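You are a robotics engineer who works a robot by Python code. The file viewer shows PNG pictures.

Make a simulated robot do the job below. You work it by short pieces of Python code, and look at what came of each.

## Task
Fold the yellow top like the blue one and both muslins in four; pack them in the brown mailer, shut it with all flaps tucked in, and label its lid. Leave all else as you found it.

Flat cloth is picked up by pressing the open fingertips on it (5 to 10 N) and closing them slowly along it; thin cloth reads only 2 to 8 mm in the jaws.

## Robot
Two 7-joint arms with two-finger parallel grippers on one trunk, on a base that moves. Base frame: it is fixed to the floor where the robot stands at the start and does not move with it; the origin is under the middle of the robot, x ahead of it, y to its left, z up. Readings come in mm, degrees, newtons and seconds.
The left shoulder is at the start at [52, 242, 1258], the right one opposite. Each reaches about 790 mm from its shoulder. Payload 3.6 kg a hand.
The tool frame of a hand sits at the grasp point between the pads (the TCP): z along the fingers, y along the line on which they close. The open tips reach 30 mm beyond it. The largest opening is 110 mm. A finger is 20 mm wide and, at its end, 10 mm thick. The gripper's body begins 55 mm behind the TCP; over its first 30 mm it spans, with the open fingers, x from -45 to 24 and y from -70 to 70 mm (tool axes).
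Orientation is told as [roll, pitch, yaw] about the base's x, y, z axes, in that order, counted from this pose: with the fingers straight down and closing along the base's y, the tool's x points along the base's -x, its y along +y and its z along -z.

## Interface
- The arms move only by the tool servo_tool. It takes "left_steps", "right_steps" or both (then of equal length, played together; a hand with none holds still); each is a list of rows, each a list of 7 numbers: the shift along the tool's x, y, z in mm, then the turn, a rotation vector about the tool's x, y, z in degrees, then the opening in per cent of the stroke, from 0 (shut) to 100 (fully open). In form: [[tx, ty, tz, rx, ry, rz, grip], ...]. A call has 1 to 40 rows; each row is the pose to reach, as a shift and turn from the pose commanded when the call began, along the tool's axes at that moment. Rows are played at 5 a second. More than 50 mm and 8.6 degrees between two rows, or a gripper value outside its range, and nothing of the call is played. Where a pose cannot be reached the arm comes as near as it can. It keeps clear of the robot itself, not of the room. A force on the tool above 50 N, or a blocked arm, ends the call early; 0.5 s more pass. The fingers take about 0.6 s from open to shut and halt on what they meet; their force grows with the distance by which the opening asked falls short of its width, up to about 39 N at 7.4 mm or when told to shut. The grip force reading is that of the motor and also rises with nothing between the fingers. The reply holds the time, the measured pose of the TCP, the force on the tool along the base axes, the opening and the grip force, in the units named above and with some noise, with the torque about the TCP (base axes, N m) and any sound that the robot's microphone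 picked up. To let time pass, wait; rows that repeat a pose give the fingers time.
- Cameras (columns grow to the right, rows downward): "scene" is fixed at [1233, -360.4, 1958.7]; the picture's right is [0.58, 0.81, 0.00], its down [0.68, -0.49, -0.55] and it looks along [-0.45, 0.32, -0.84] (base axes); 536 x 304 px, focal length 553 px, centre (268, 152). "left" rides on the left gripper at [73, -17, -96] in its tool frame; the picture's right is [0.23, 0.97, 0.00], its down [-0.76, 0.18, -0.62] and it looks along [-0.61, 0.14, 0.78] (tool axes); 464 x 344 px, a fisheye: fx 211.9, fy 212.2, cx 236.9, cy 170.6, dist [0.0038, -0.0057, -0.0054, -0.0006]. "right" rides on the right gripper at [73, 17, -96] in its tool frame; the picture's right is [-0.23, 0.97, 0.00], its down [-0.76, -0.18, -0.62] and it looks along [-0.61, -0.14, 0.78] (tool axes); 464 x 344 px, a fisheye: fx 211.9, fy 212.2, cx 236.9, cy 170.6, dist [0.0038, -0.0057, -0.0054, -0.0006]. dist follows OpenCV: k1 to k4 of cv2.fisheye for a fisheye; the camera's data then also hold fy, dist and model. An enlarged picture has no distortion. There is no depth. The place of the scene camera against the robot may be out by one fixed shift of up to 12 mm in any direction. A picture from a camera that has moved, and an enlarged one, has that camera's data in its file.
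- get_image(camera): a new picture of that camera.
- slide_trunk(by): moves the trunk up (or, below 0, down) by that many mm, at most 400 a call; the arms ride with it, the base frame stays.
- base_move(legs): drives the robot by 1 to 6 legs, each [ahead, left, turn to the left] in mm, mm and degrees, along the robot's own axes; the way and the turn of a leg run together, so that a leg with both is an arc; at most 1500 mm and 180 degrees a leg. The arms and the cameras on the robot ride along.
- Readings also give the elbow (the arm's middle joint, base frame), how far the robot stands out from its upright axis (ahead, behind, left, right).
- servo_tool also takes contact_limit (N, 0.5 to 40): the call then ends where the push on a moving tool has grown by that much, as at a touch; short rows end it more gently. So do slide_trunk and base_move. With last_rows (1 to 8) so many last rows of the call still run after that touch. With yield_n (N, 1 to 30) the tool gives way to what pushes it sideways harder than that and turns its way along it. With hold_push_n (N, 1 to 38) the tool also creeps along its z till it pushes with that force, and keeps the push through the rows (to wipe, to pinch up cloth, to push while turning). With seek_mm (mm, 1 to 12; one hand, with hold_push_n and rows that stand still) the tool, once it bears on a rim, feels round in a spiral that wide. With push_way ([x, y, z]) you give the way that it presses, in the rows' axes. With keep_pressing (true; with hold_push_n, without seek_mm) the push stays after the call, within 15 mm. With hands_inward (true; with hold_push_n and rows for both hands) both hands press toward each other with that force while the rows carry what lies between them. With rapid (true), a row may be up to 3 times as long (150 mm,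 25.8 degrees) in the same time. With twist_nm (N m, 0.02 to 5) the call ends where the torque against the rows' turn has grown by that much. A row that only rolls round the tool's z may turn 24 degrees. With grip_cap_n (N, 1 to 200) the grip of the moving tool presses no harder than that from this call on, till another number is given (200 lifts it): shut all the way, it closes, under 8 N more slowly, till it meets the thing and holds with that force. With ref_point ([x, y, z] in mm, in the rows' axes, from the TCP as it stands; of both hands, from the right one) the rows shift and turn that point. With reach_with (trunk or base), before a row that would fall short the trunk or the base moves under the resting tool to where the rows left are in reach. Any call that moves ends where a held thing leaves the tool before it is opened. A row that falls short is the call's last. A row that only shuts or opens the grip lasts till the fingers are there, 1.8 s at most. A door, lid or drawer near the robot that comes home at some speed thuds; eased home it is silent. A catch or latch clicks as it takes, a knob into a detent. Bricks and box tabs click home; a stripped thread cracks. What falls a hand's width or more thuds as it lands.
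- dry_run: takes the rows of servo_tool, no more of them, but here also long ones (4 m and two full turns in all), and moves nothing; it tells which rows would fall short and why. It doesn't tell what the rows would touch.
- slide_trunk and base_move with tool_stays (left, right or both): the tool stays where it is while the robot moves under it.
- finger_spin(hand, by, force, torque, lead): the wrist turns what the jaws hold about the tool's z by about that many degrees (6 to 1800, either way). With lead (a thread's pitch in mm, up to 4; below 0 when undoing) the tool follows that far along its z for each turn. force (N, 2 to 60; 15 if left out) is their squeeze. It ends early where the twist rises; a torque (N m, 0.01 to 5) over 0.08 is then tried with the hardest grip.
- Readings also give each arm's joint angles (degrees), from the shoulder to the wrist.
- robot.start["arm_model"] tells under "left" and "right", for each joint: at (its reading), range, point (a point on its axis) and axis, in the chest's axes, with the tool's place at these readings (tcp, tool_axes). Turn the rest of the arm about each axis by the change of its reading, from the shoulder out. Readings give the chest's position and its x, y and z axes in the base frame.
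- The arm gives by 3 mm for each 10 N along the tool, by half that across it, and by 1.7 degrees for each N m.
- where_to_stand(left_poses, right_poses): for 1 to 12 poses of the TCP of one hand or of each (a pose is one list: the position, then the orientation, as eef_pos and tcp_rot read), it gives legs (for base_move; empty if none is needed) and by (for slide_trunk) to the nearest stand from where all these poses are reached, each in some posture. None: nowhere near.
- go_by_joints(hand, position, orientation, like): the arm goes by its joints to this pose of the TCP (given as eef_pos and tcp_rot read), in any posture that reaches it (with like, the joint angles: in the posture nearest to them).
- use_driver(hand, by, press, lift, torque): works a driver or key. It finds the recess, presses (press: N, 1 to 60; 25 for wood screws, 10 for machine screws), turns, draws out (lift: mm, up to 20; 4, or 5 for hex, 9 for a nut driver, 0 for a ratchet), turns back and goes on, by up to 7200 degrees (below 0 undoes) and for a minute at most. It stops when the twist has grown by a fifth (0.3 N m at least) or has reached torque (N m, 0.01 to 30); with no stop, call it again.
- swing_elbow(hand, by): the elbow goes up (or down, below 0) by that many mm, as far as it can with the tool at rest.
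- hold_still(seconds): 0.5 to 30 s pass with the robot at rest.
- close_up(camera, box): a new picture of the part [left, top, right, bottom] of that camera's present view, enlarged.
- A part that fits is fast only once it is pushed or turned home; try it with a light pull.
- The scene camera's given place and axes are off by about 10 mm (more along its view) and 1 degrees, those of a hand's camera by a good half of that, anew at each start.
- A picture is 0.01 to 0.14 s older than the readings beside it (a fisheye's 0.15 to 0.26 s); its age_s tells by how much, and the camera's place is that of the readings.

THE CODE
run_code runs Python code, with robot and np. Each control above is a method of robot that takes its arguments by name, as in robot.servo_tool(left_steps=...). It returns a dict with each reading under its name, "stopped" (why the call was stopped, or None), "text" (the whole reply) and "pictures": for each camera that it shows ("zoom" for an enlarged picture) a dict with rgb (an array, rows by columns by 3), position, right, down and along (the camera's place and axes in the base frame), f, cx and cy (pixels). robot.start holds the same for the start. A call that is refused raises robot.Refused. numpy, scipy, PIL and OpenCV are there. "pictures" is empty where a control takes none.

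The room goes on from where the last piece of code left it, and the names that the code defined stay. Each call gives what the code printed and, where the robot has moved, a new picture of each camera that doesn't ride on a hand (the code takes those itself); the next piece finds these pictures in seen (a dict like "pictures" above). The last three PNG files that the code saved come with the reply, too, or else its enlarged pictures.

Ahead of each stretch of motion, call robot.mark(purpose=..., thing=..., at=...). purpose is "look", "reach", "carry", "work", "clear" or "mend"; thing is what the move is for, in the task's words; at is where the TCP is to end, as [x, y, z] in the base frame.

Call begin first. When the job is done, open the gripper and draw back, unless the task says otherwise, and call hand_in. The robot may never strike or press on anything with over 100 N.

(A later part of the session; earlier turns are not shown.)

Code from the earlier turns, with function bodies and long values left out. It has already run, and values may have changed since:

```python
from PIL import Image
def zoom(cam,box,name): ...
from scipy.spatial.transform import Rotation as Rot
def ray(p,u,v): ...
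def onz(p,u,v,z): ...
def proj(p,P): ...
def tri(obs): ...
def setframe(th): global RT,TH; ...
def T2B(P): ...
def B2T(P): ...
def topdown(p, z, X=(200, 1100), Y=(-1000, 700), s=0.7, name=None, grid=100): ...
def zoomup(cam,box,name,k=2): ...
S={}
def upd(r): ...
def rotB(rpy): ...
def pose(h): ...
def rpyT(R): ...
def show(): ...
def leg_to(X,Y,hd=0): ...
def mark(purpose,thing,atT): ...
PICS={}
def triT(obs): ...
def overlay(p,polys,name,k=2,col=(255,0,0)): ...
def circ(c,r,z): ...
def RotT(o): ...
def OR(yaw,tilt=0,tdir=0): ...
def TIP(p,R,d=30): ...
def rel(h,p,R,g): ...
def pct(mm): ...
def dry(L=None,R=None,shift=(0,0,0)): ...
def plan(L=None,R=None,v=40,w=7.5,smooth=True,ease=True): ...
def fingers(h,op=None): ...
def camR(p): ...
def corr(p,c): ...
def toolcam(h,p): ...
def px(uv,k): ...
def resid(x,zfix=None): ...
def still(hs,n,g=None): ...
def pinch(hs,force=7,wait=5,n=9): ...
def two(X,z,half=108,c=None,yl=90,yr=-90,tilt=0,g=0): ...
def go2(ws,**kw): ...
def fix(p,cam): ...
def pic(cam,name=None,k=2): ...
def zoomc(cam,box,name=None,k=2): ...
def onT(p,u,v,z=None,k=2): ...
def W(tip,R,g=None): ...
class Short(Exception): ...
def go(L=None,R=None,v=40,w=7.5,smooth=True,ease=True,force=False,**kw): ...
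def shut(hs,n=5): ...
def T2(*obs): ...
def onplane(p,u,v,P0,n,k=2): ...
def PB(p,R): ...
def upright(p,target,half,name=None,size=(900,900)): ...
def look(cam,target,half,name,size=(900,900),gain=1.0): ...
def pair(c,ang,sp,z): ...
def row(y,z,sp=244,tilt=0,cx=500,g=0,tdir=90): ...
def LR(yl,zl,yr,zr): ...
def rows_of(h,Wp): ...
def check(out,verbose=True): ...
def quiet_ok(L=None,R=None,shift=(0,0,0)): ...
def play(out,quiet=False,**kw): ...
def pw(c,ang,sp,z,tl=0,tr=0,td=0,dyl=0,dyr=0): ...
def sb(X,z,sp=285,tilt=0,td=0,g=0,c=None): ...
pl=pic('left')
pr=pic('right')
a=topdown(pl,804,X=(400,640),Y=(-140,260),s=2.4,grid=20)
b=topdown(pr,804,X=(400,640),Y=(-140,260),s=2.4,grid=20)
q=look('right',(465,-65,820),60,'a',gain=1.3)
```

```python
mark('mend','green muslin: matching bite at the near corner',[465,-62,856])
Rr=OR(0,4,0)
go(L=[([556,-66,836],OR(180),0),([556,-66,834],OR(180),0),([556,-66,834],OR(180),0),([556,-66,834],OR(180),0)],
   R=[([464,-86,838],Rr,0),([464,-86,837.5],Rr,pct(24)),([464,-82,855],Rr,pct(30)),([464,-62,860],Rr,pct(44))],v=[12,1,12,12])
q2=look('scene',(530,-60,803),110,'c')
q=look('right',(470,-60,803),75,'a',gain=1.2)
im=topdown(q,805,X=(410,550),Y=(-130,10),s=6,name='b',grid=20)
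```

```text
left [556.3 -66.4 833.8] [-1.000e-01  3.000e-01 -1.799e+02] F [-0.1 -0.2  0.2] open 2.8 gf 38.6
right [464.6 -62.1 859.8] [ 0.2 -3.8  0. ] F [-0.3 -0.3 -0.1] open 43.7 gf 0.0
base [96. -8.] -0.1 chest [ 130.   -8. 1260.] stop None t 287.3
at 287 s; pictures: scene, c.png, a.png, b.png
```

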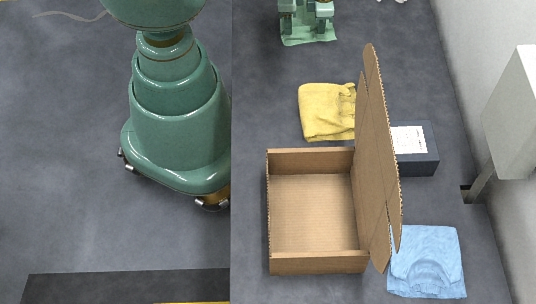

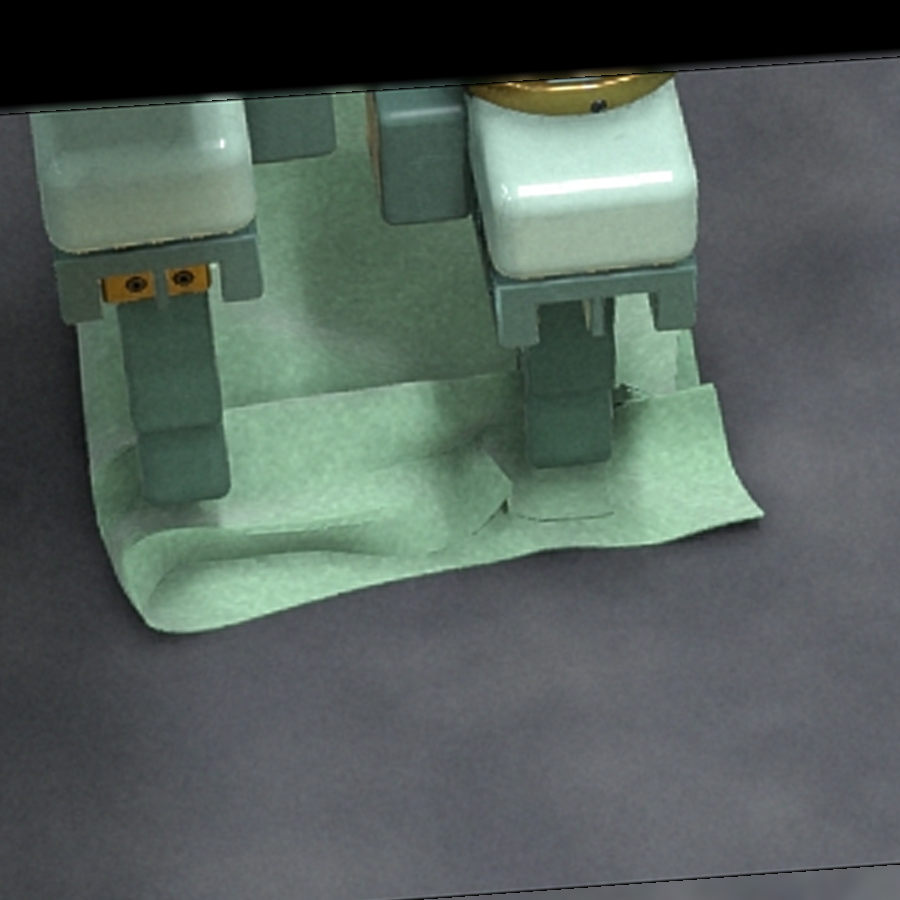

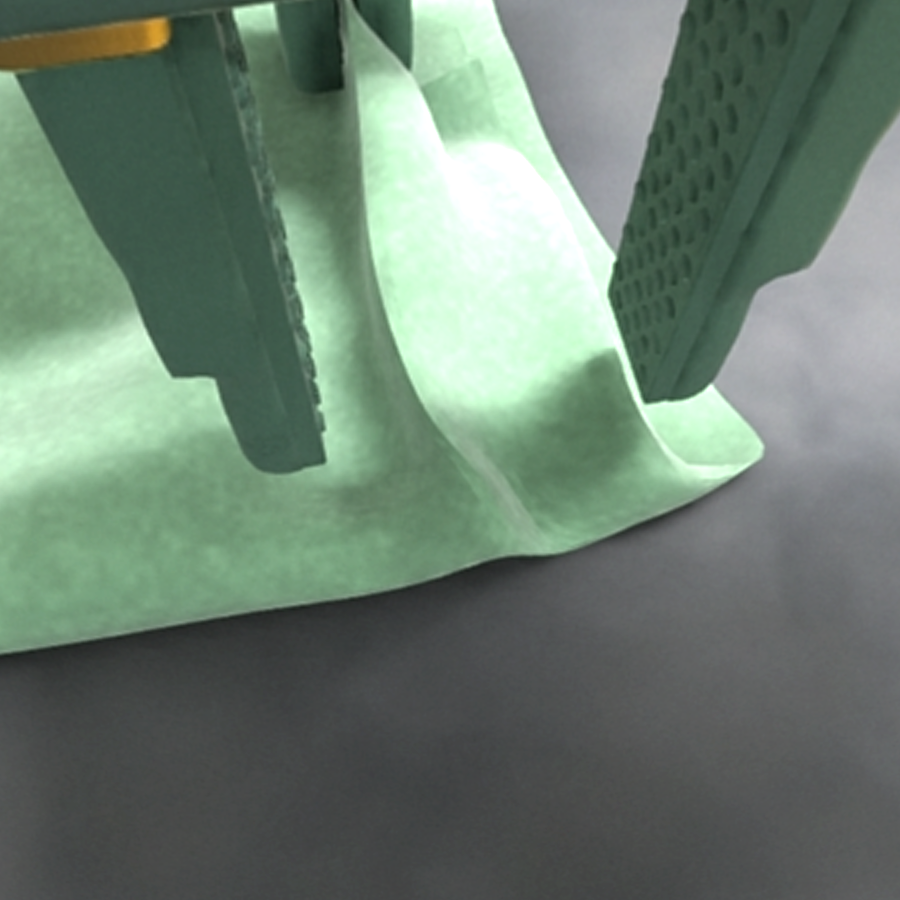

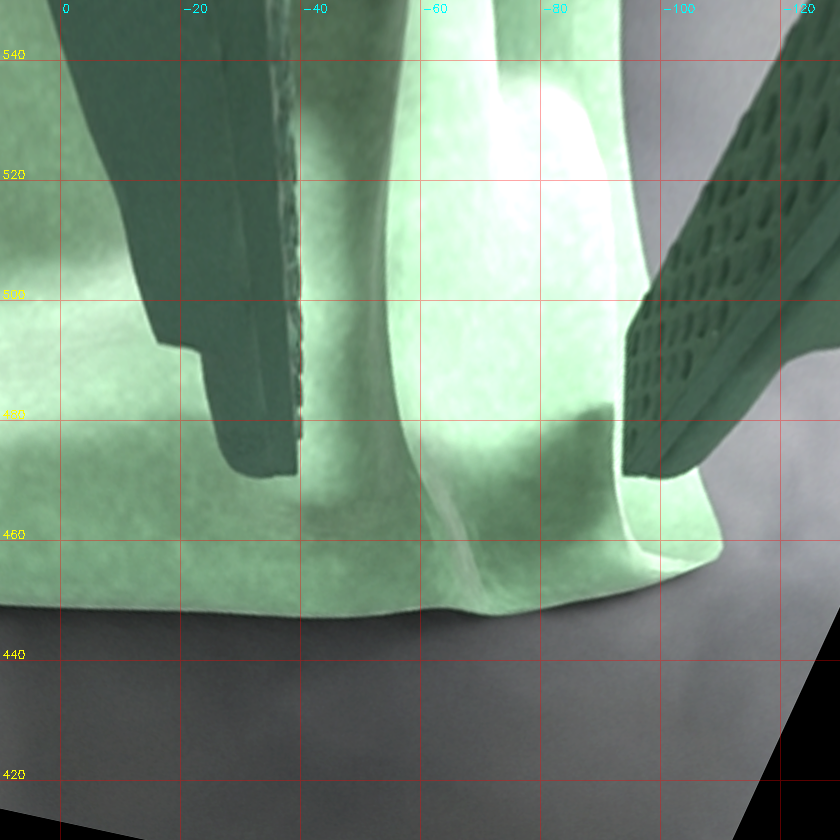

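```python
go(R=[([465,-64,841],Rr,pct(46))],v=10)
pinch(['right'],force=10,wait=6,n=7)
mark('work','green muslin: second fold',[510,-50,875])
go(L=[([556,-58,868],OR(180),0)],R=[([465,-55,873],Rr,0)],v=14)
q2=look('scene',(530,-60,830),110,'c')
q=look('right',(470,-55,835),75,'a',gain=1.2)
```

```text
left [556.4 -66.1 833.7] [-1.000e-01  3.000e-01 -1.798e+02] F [-0.2 -0.3  0.1] open 2.8 gf 38.7
right [465.2 -63.2 842.2] [ 0.  -4.3 -0. ] F [-0.1  0.9  5.1] open 43.7 gf 0.1
base [96. -8.] -0.1 chest [ 130.   -8. 1260.] stop None t 288.3
left [556.  -66.3 834. ] [-1.000e-01  3.000e-01 -1.799e+02] F [-0.1 -0.3  0.4] open 2.8 gf 39.1
right [465.2 -63.2 834.3] [ 0.4 -4.4 -0.1] F [ 0.3  0.1 10. ] open 7.3 gf 4.0
base [96. -8.] -0.1 chest [ 130.   -8. 1260.] stop None t 297.3
left [556.2 -57.6 867.8] [-1.000e-01 -1.000e-01  1.796e+02] F [ 0.3 -0.3 -0.2] open 2.8 gf 39.0
right [465.2 -55.7 868.9] [-0.1 -3.8  0. ] F [-0.  -0.1  0.2] open 2.5 gf 36.2
base [96. -8.] -0.1 chest [ 130.   -8. 1260.] stop None t 298.5
at 298 s; pictures: scene, c.png, a.png
```

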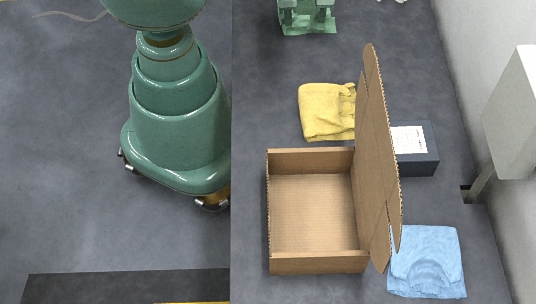

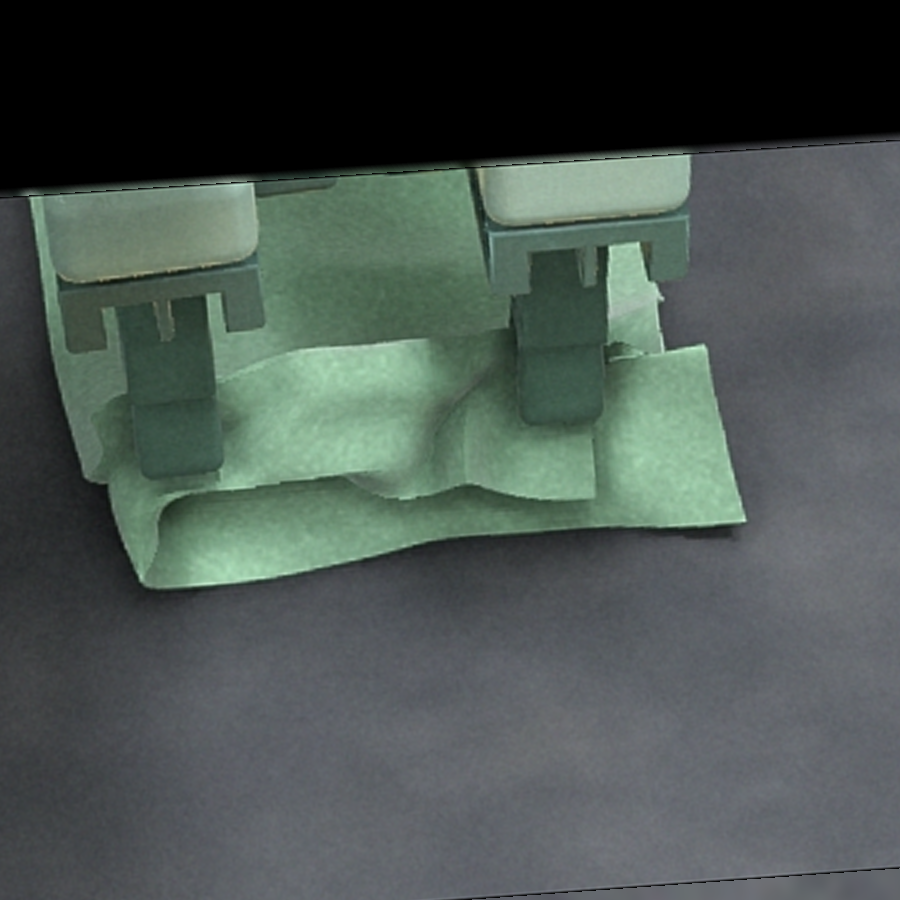

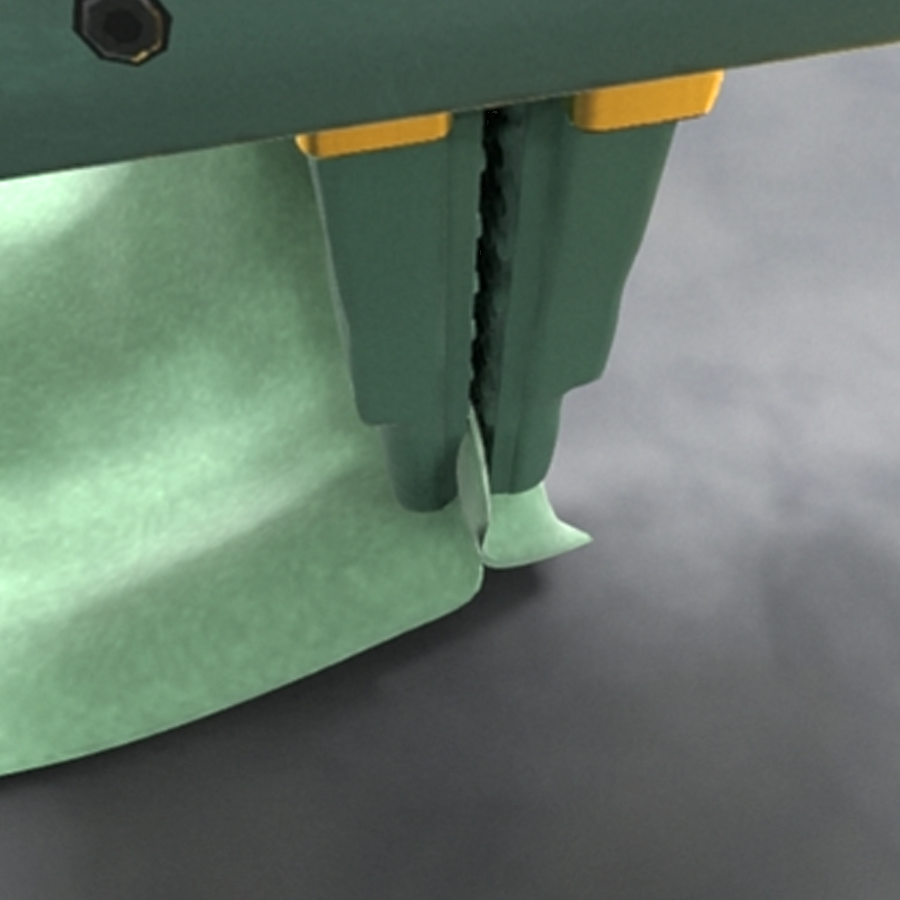

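```python
def row(Y,z,tl=0,tr=0,g=0,XL=556,XR=467,dy=3):
    Rl=OR(180,tl,90); Rr=Rot.from_matrix(OR(0,tr,90)).as_matrix()
    Rr=Rot.from_rotvec([0,-np.radians(4),0]).as_matrix()@Rr
    return W([XL,Y,z-2.5],Rl,g),W([XR,Y+dy,z+2.5],Rr,g)
print(np.round(row(0,900)[1][1]-OR(0,4,0),3))
lift=[row(-15,920),row(35,1000),row(52,1060)]
lay=[row(62,1040),row(92,1016,0,3),row(140,974,0,8),row(190,926,4,16),row(222,893,6,20),row(212,880,5,18),row(170,856,2,12),row(136,822,0,6),row(133,812,0,4)]
for nm,ws in(('lift',lift),('all',lift+lay)):
    out=plan([w[0] for w in ws],[w[1] for w in ws],v=25); print(nm,check(out))
```

```text
[[0. 0. 0.]
 [0. 0. 0.]
 [0. 0. 0.]]
lift True
all True
at 298 s; pictures: scene
```

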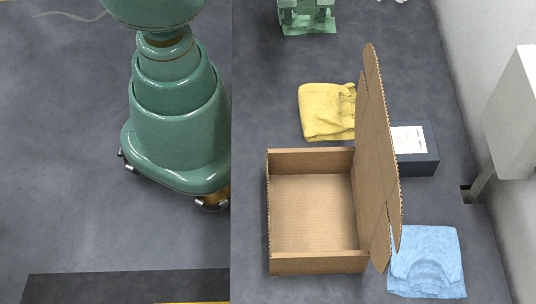

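```python
mark('work','green muslin: second fold',[510,52,1090])
go2(lift,v=[30,28,18])
pl=pic('left','l'); pr=pic('right','r')
```

```text
left [ 555.6   52.7 1087.5] [-2.0e-01  1.0e-01  1.8e+02] F [ 0.1 -0.4  0. ] open 2.8 gf 38.5
right [ 464.1   56.2 1092. ] [-0.3 -3.9  0.1] F [0.2 0.1 0.1] open 2.5 gf 35.8
base [96. -8.] -0.1 chest [ 130.   -8. 1260.] stop None t 301.1
at 302 s; pictures: scene, l.png, r.png
```

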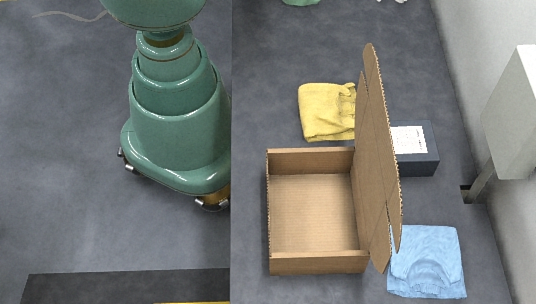

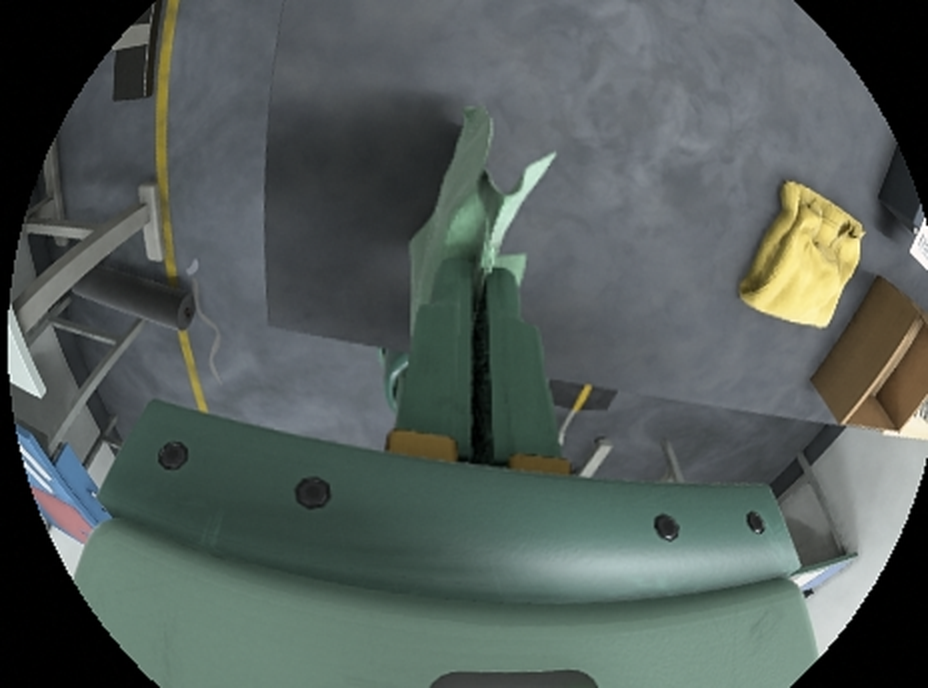

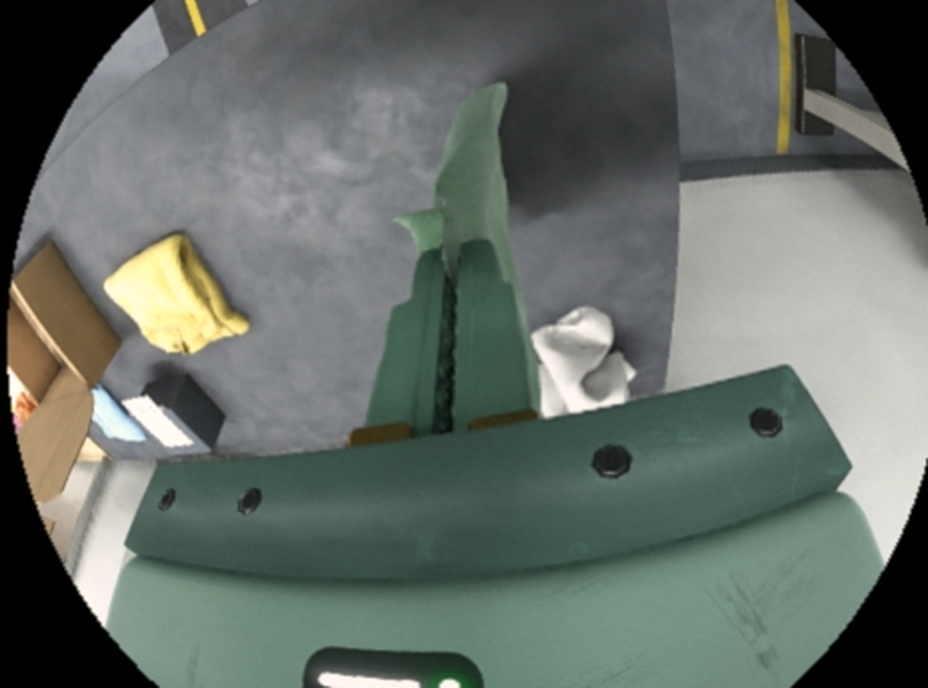

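```python
z=zoomc('scene',[250,0,350,40],'c')
q=look('left',(540,55,860),120,'a',gain=1.2)
q=look('right',(480,55,860),120,'b',gain=1.2)
```

```text
at 302 s; pictures: c.png, a.png, b.png
```

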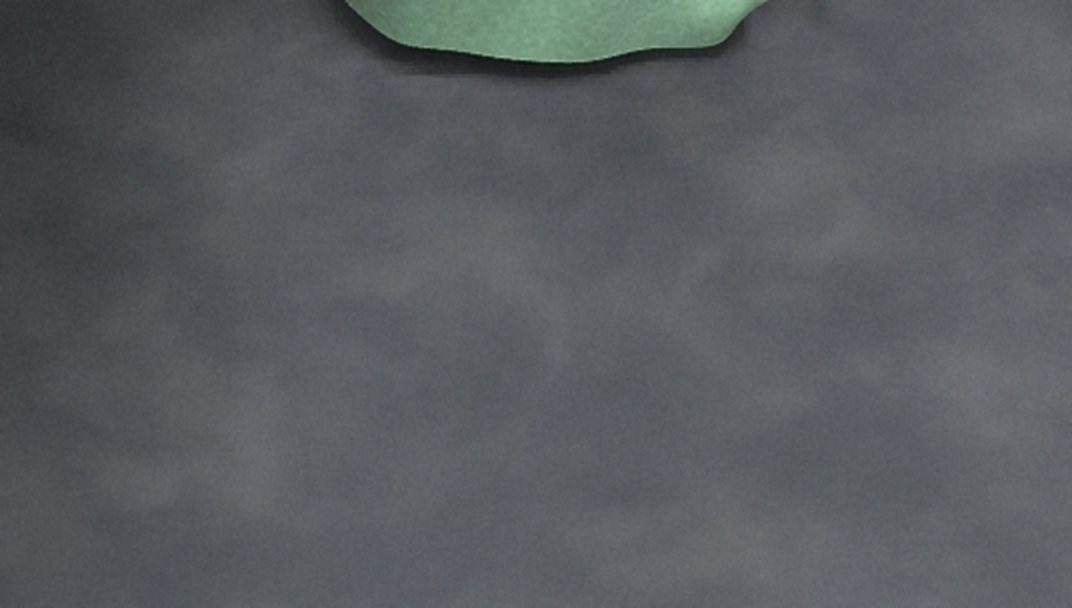

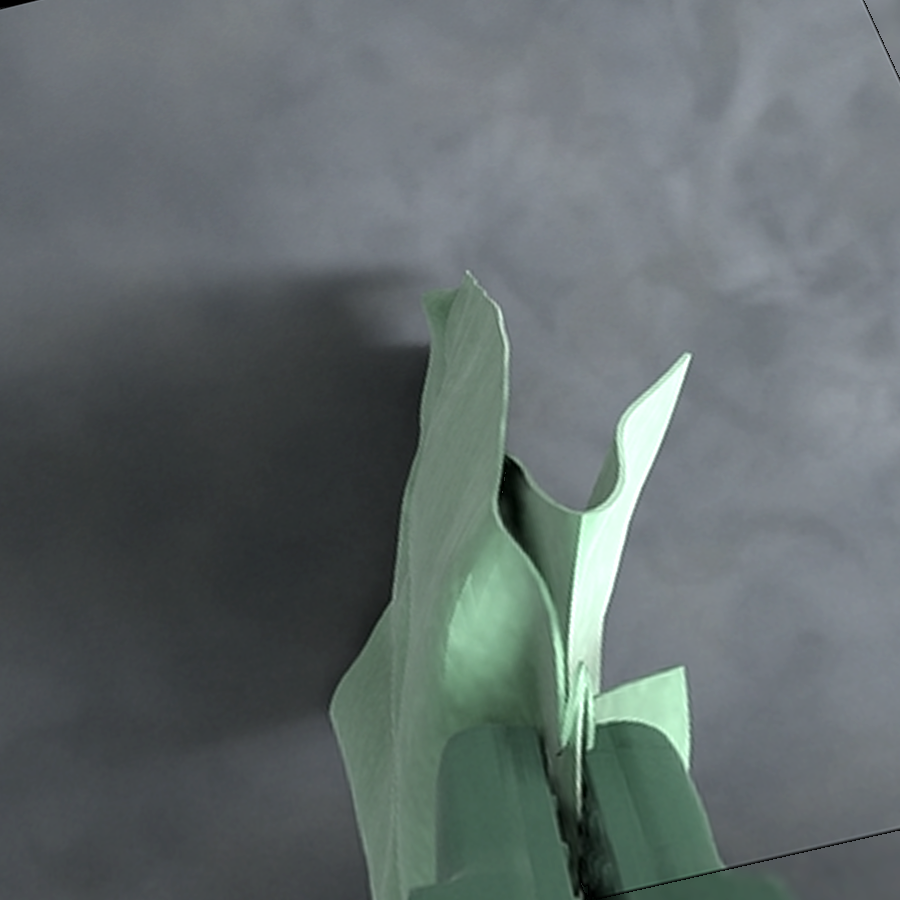

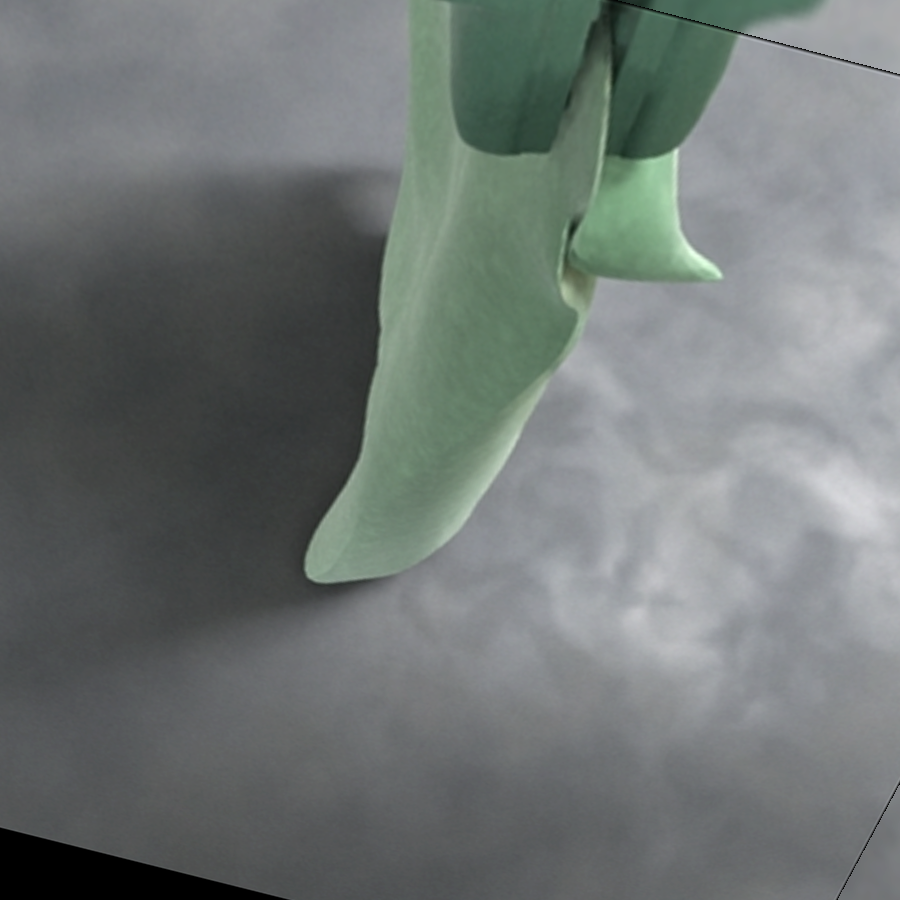

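```python
print(T2((PICS['a'],332,712,1),(PICS['b'],308,568,1)))
print(onT(PICS['a'],332,712,803,1),onT(PICS['b'],308,568,803,1))
print(onT(PICS['a'],425,295,803,1),onT(PICS['a'],468,272,803,1))
print([onT(z,u,v,803) for u,v in((410,45),(570,62),(720,44))])
```

```text
(array([451.8,  91.3, 836.7]), array([1.6, 1.6]))
[434.3  91.8 803. ] [457.5  94.7 803. ]
[573.4  60.1 803. ] [580.3  47.  803. ]
[array([468.6,  56.4, 803. ]), array([512.9,  48.6, 803. ]), array([555.2,  55. , 803. ])]
at 302 s; pictures: none, as the robot has not moved
```

```python
ws=[row(20,1072),row(-15,1062),row(10,1040),row(70,1020,0,2),row(125,1000,0,6),row(165,975,2,12)]
mark('work','green muslin: second fold',[510,165,1005])
go2(ws,v=[22,16,18,24,24,22])
q=look('left',(540,100,820),130,'a',gain=1.2)
q=look('right',(490,100,820),130,'b',gain=1.2)
a=topdown(PICS['a'],804,X=(400,640),Y=(0,260),s=2.4,grid=20)
b=topdown(PICS['b'],804,X=(400,640),Y=(0,260),s=2.4,grid=20)
Image.fromarray(np.hstack([a,b])).save('c.png')
```

```text
left [ 555.4  163.5 1001.3] [-1.8e+00 -1.0e-01  1.8e+02] F [ 0.1 -0.4 -0.1] open 2.8 gf 38.9
right [ 465.4  162.3 1006.3] [12.1 -4.1 -0. ] F [-1.2 -0.1  0.4] open 2.5 gf 35.5
base [96. -8.] -0.1 chest [ 130.   -8. 1260.] stop None t 305.7
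at 306 s; pictures: scene, a.png, b.png, c.png
```

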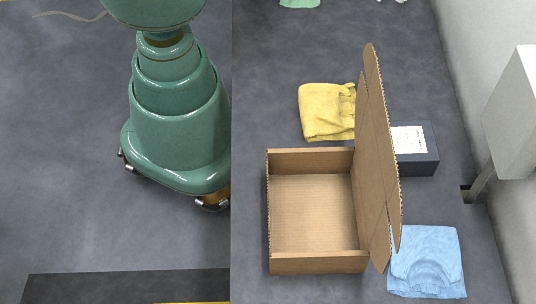

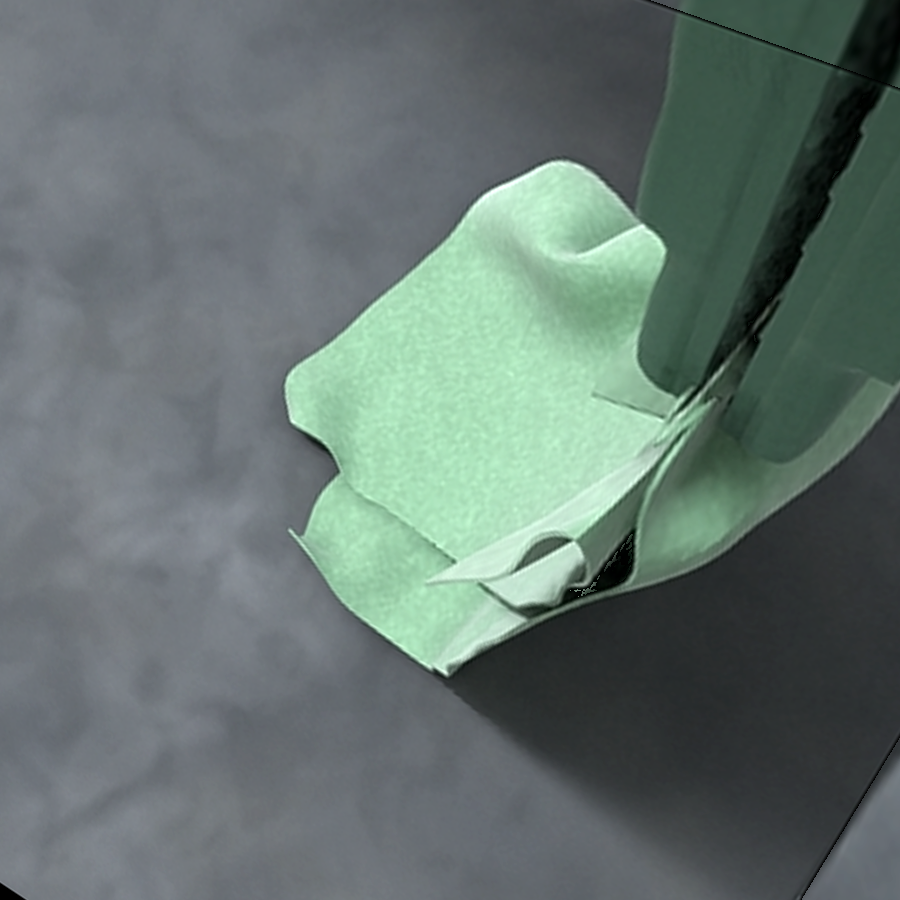

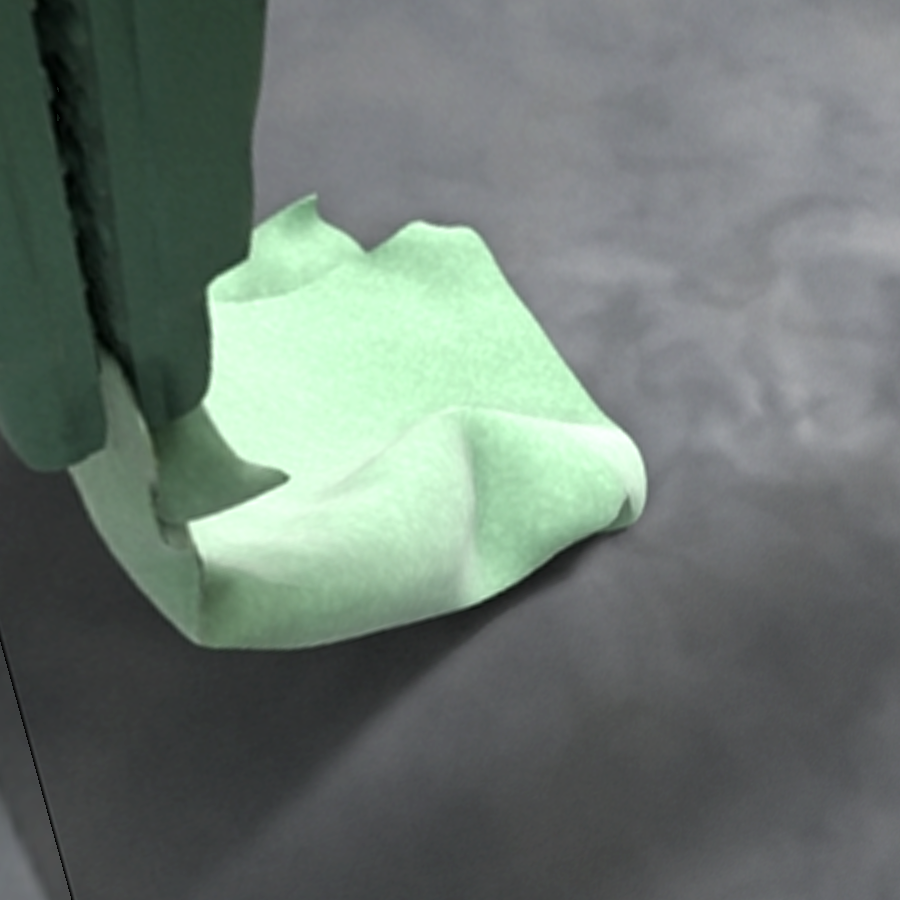

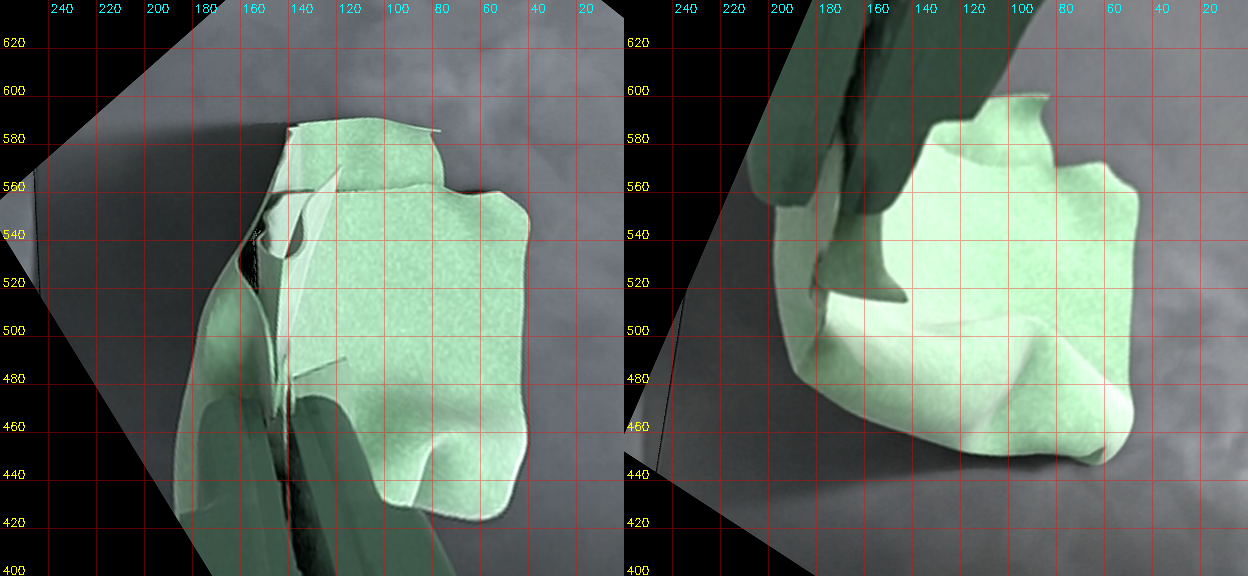

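```python
ws=[row(195,942,4,16),row(220,905,6,20)]
go2(ws,v=16)
def two(t,half,X,Y,z=804,s=2.4):
    look('left',(t[0]+20,t[1],t[2]),half,'a',gain=1.2); look('right',(t[0]-20,t[1],t[2]),half,'b',gain=1.1)
    a=topdown(PICS['a'],z,X=X,Y=Y,s=s,grid=20); b=topdown(PICS['b'],z,X=X,Y=Y,s=s,grid=20)
    Image.fromarray(np.hstack([a,b])).save('c.png')
two((515,130,820),130,(400,640),(0,260))
```

```text
left [555.9 216.7 932.3] [  -5.9    0.  -179.7] F [ 0.2 -0.8 -0.1] open 2.8 gf 38.5
right [464.8 212.1 935.9] [20.1 -4.  -0.1] F [-0.8  0.2  0.2] open 2.5 gf 35.7
base [96. -8.] -0.1 chest [ 130.   -8. 1260.] stop None t 307.6
at 308 s; pictures: scene, a.png, b.png, c.png
```

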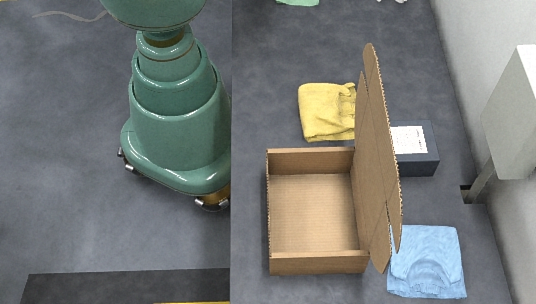

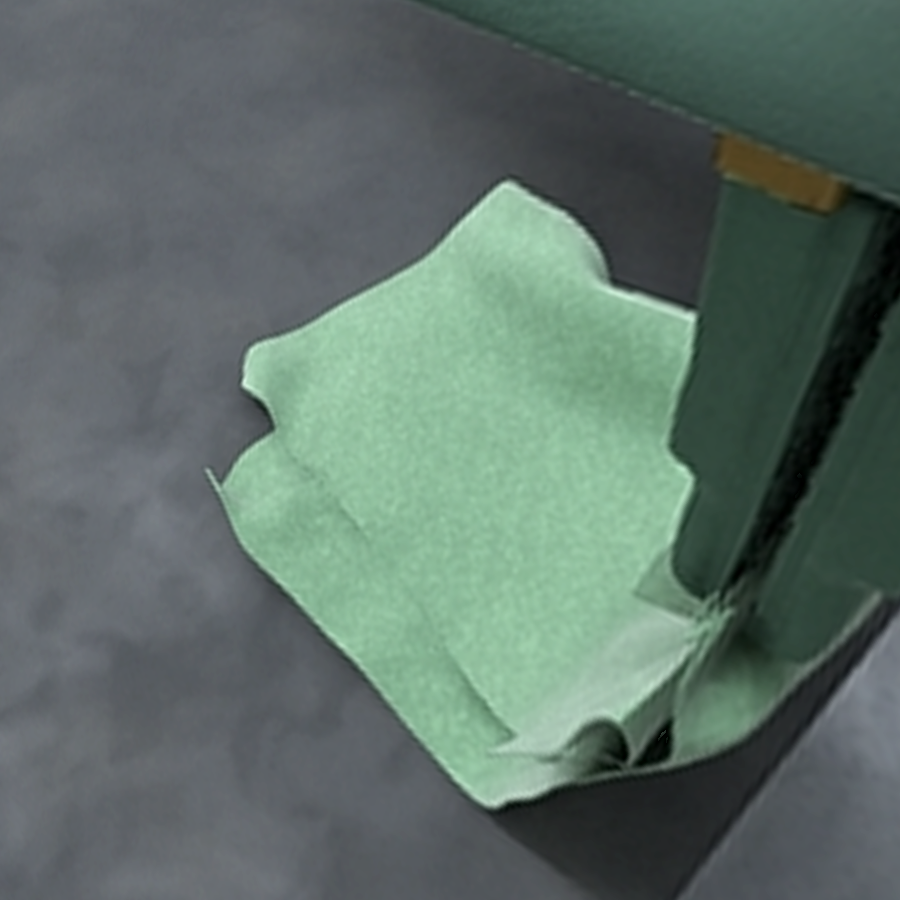

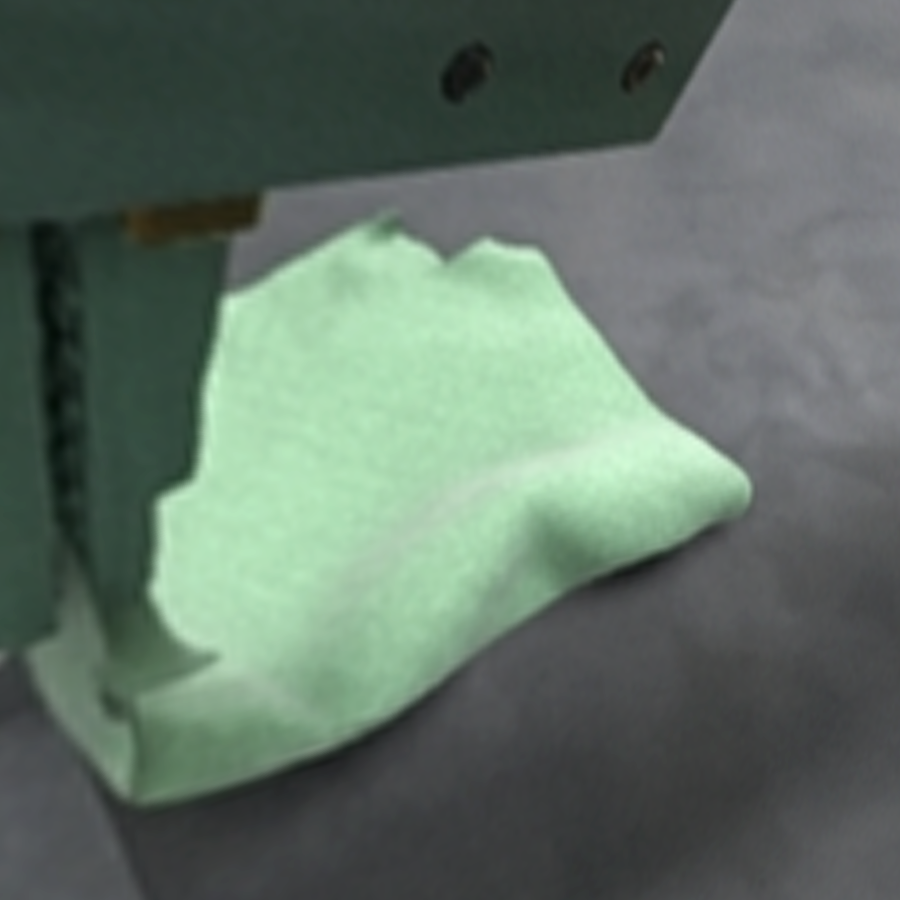

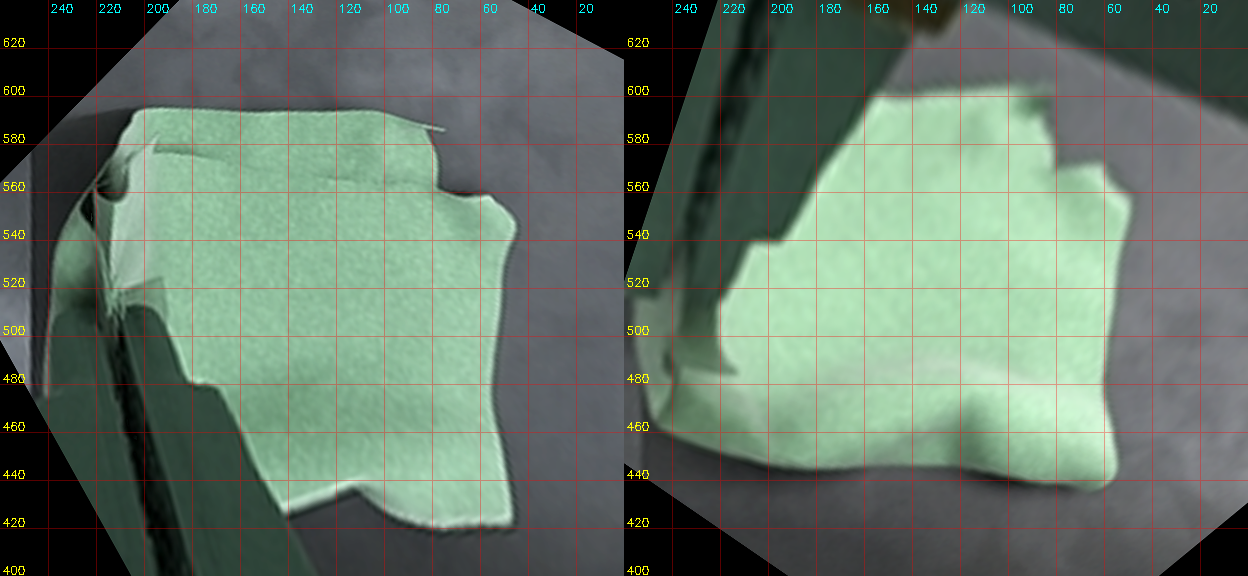

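```python
mark('work','green muslin: second fold',[510,122,845])
ws=[row(222,893,6,20),row(203,884,5,17),row(163,860,2,11),row(130,828,0,5),row(122,815,0,3)]
go2(ws,v=[12,14,18,16,10])
two((515,125,815),120,(400,640),(0,260),z=810)
```

```text
left [556.1 121.3 842.6] [  0.2   0.3 180. ] F [-0.1 -0.3  0.7] open 2.8 gf 39.0
right [465.7 123.2 847.7] [ 2.8 -3.9  0.3] F [-0.2 -0.   1.2] open 2.5 gf 35.8
base [96. -8.] -0.1 chest [ 130.   -8. 1260.] stop None t 310.4
at 310 s; pictures: scene, a.png, b.png, c.png
```

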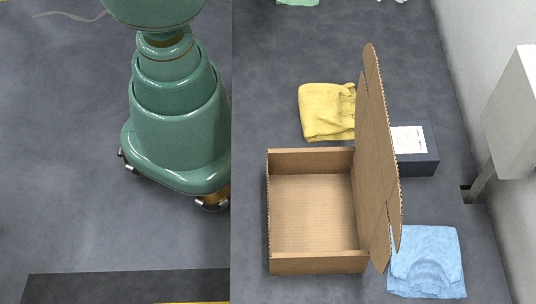

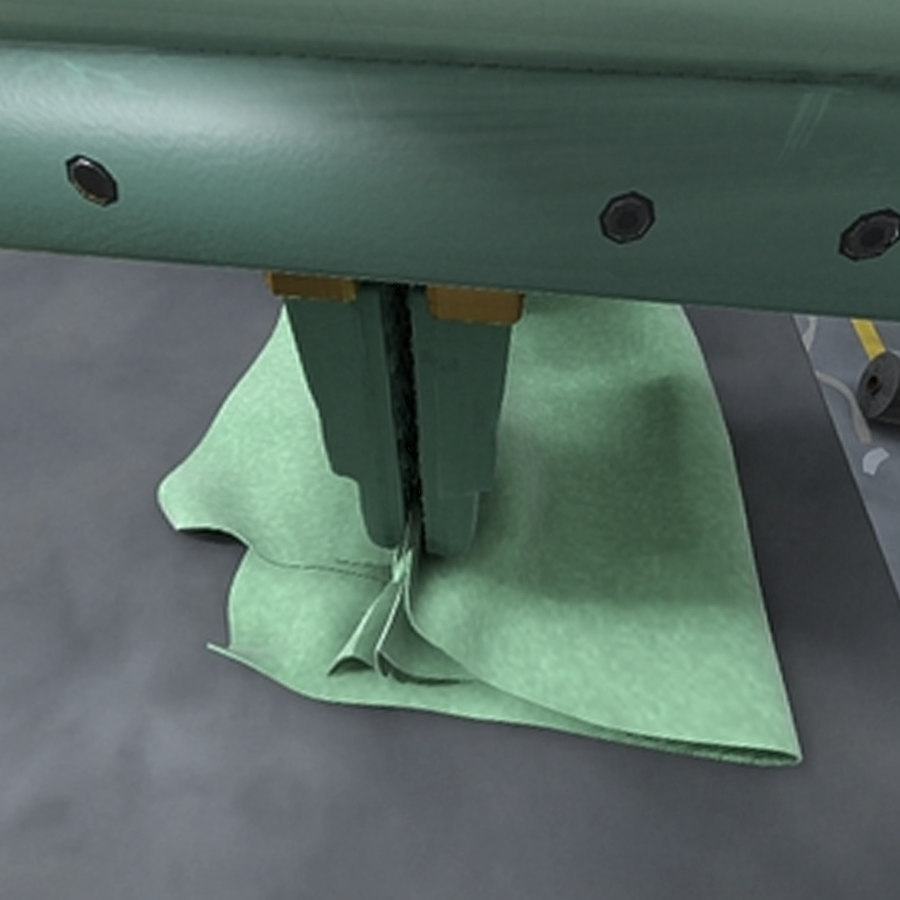

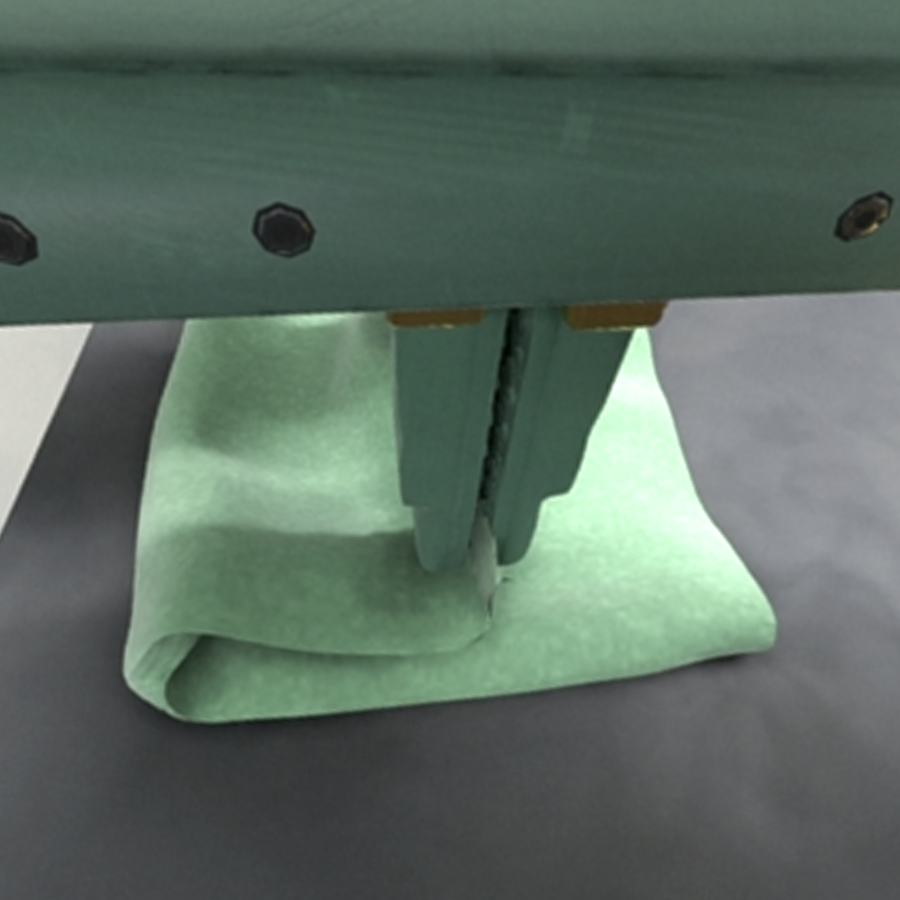

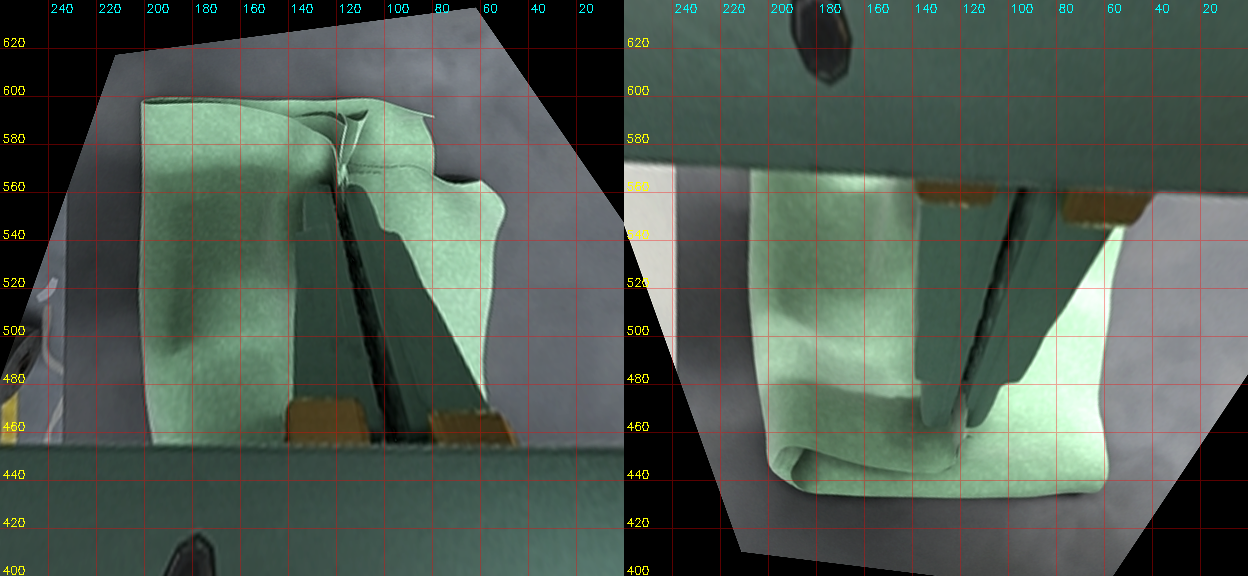

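```python
mark('mend','green muslin: bring the loose end out',[510,100,875])
ws=[row(124,835,0,0),row(112,848,0,0),row(100,845,0,0)]
go2(ws,v=12)
look('left',(560,100,830),70,'a',gain=1.2); look('right',(465,100,830),70,'b',gain=1.1)
```

```text
left [555.4 100.3 872.7] [ -0.3  -0.2 179.9] F [ 0.1 -0.2  0.1] open 2.8 gf 39.4
right [464.7 102.9 877.6] [ 0.1 -4.1  0.1] F [-0.1  0.1  0.1] open 2.5 gf 35.7
base [96. -8.] -0.1 chest [ 130.   -8. 1260.] stop None t 312.0
at 312 s; pictures: scene, a.png, b.png
```

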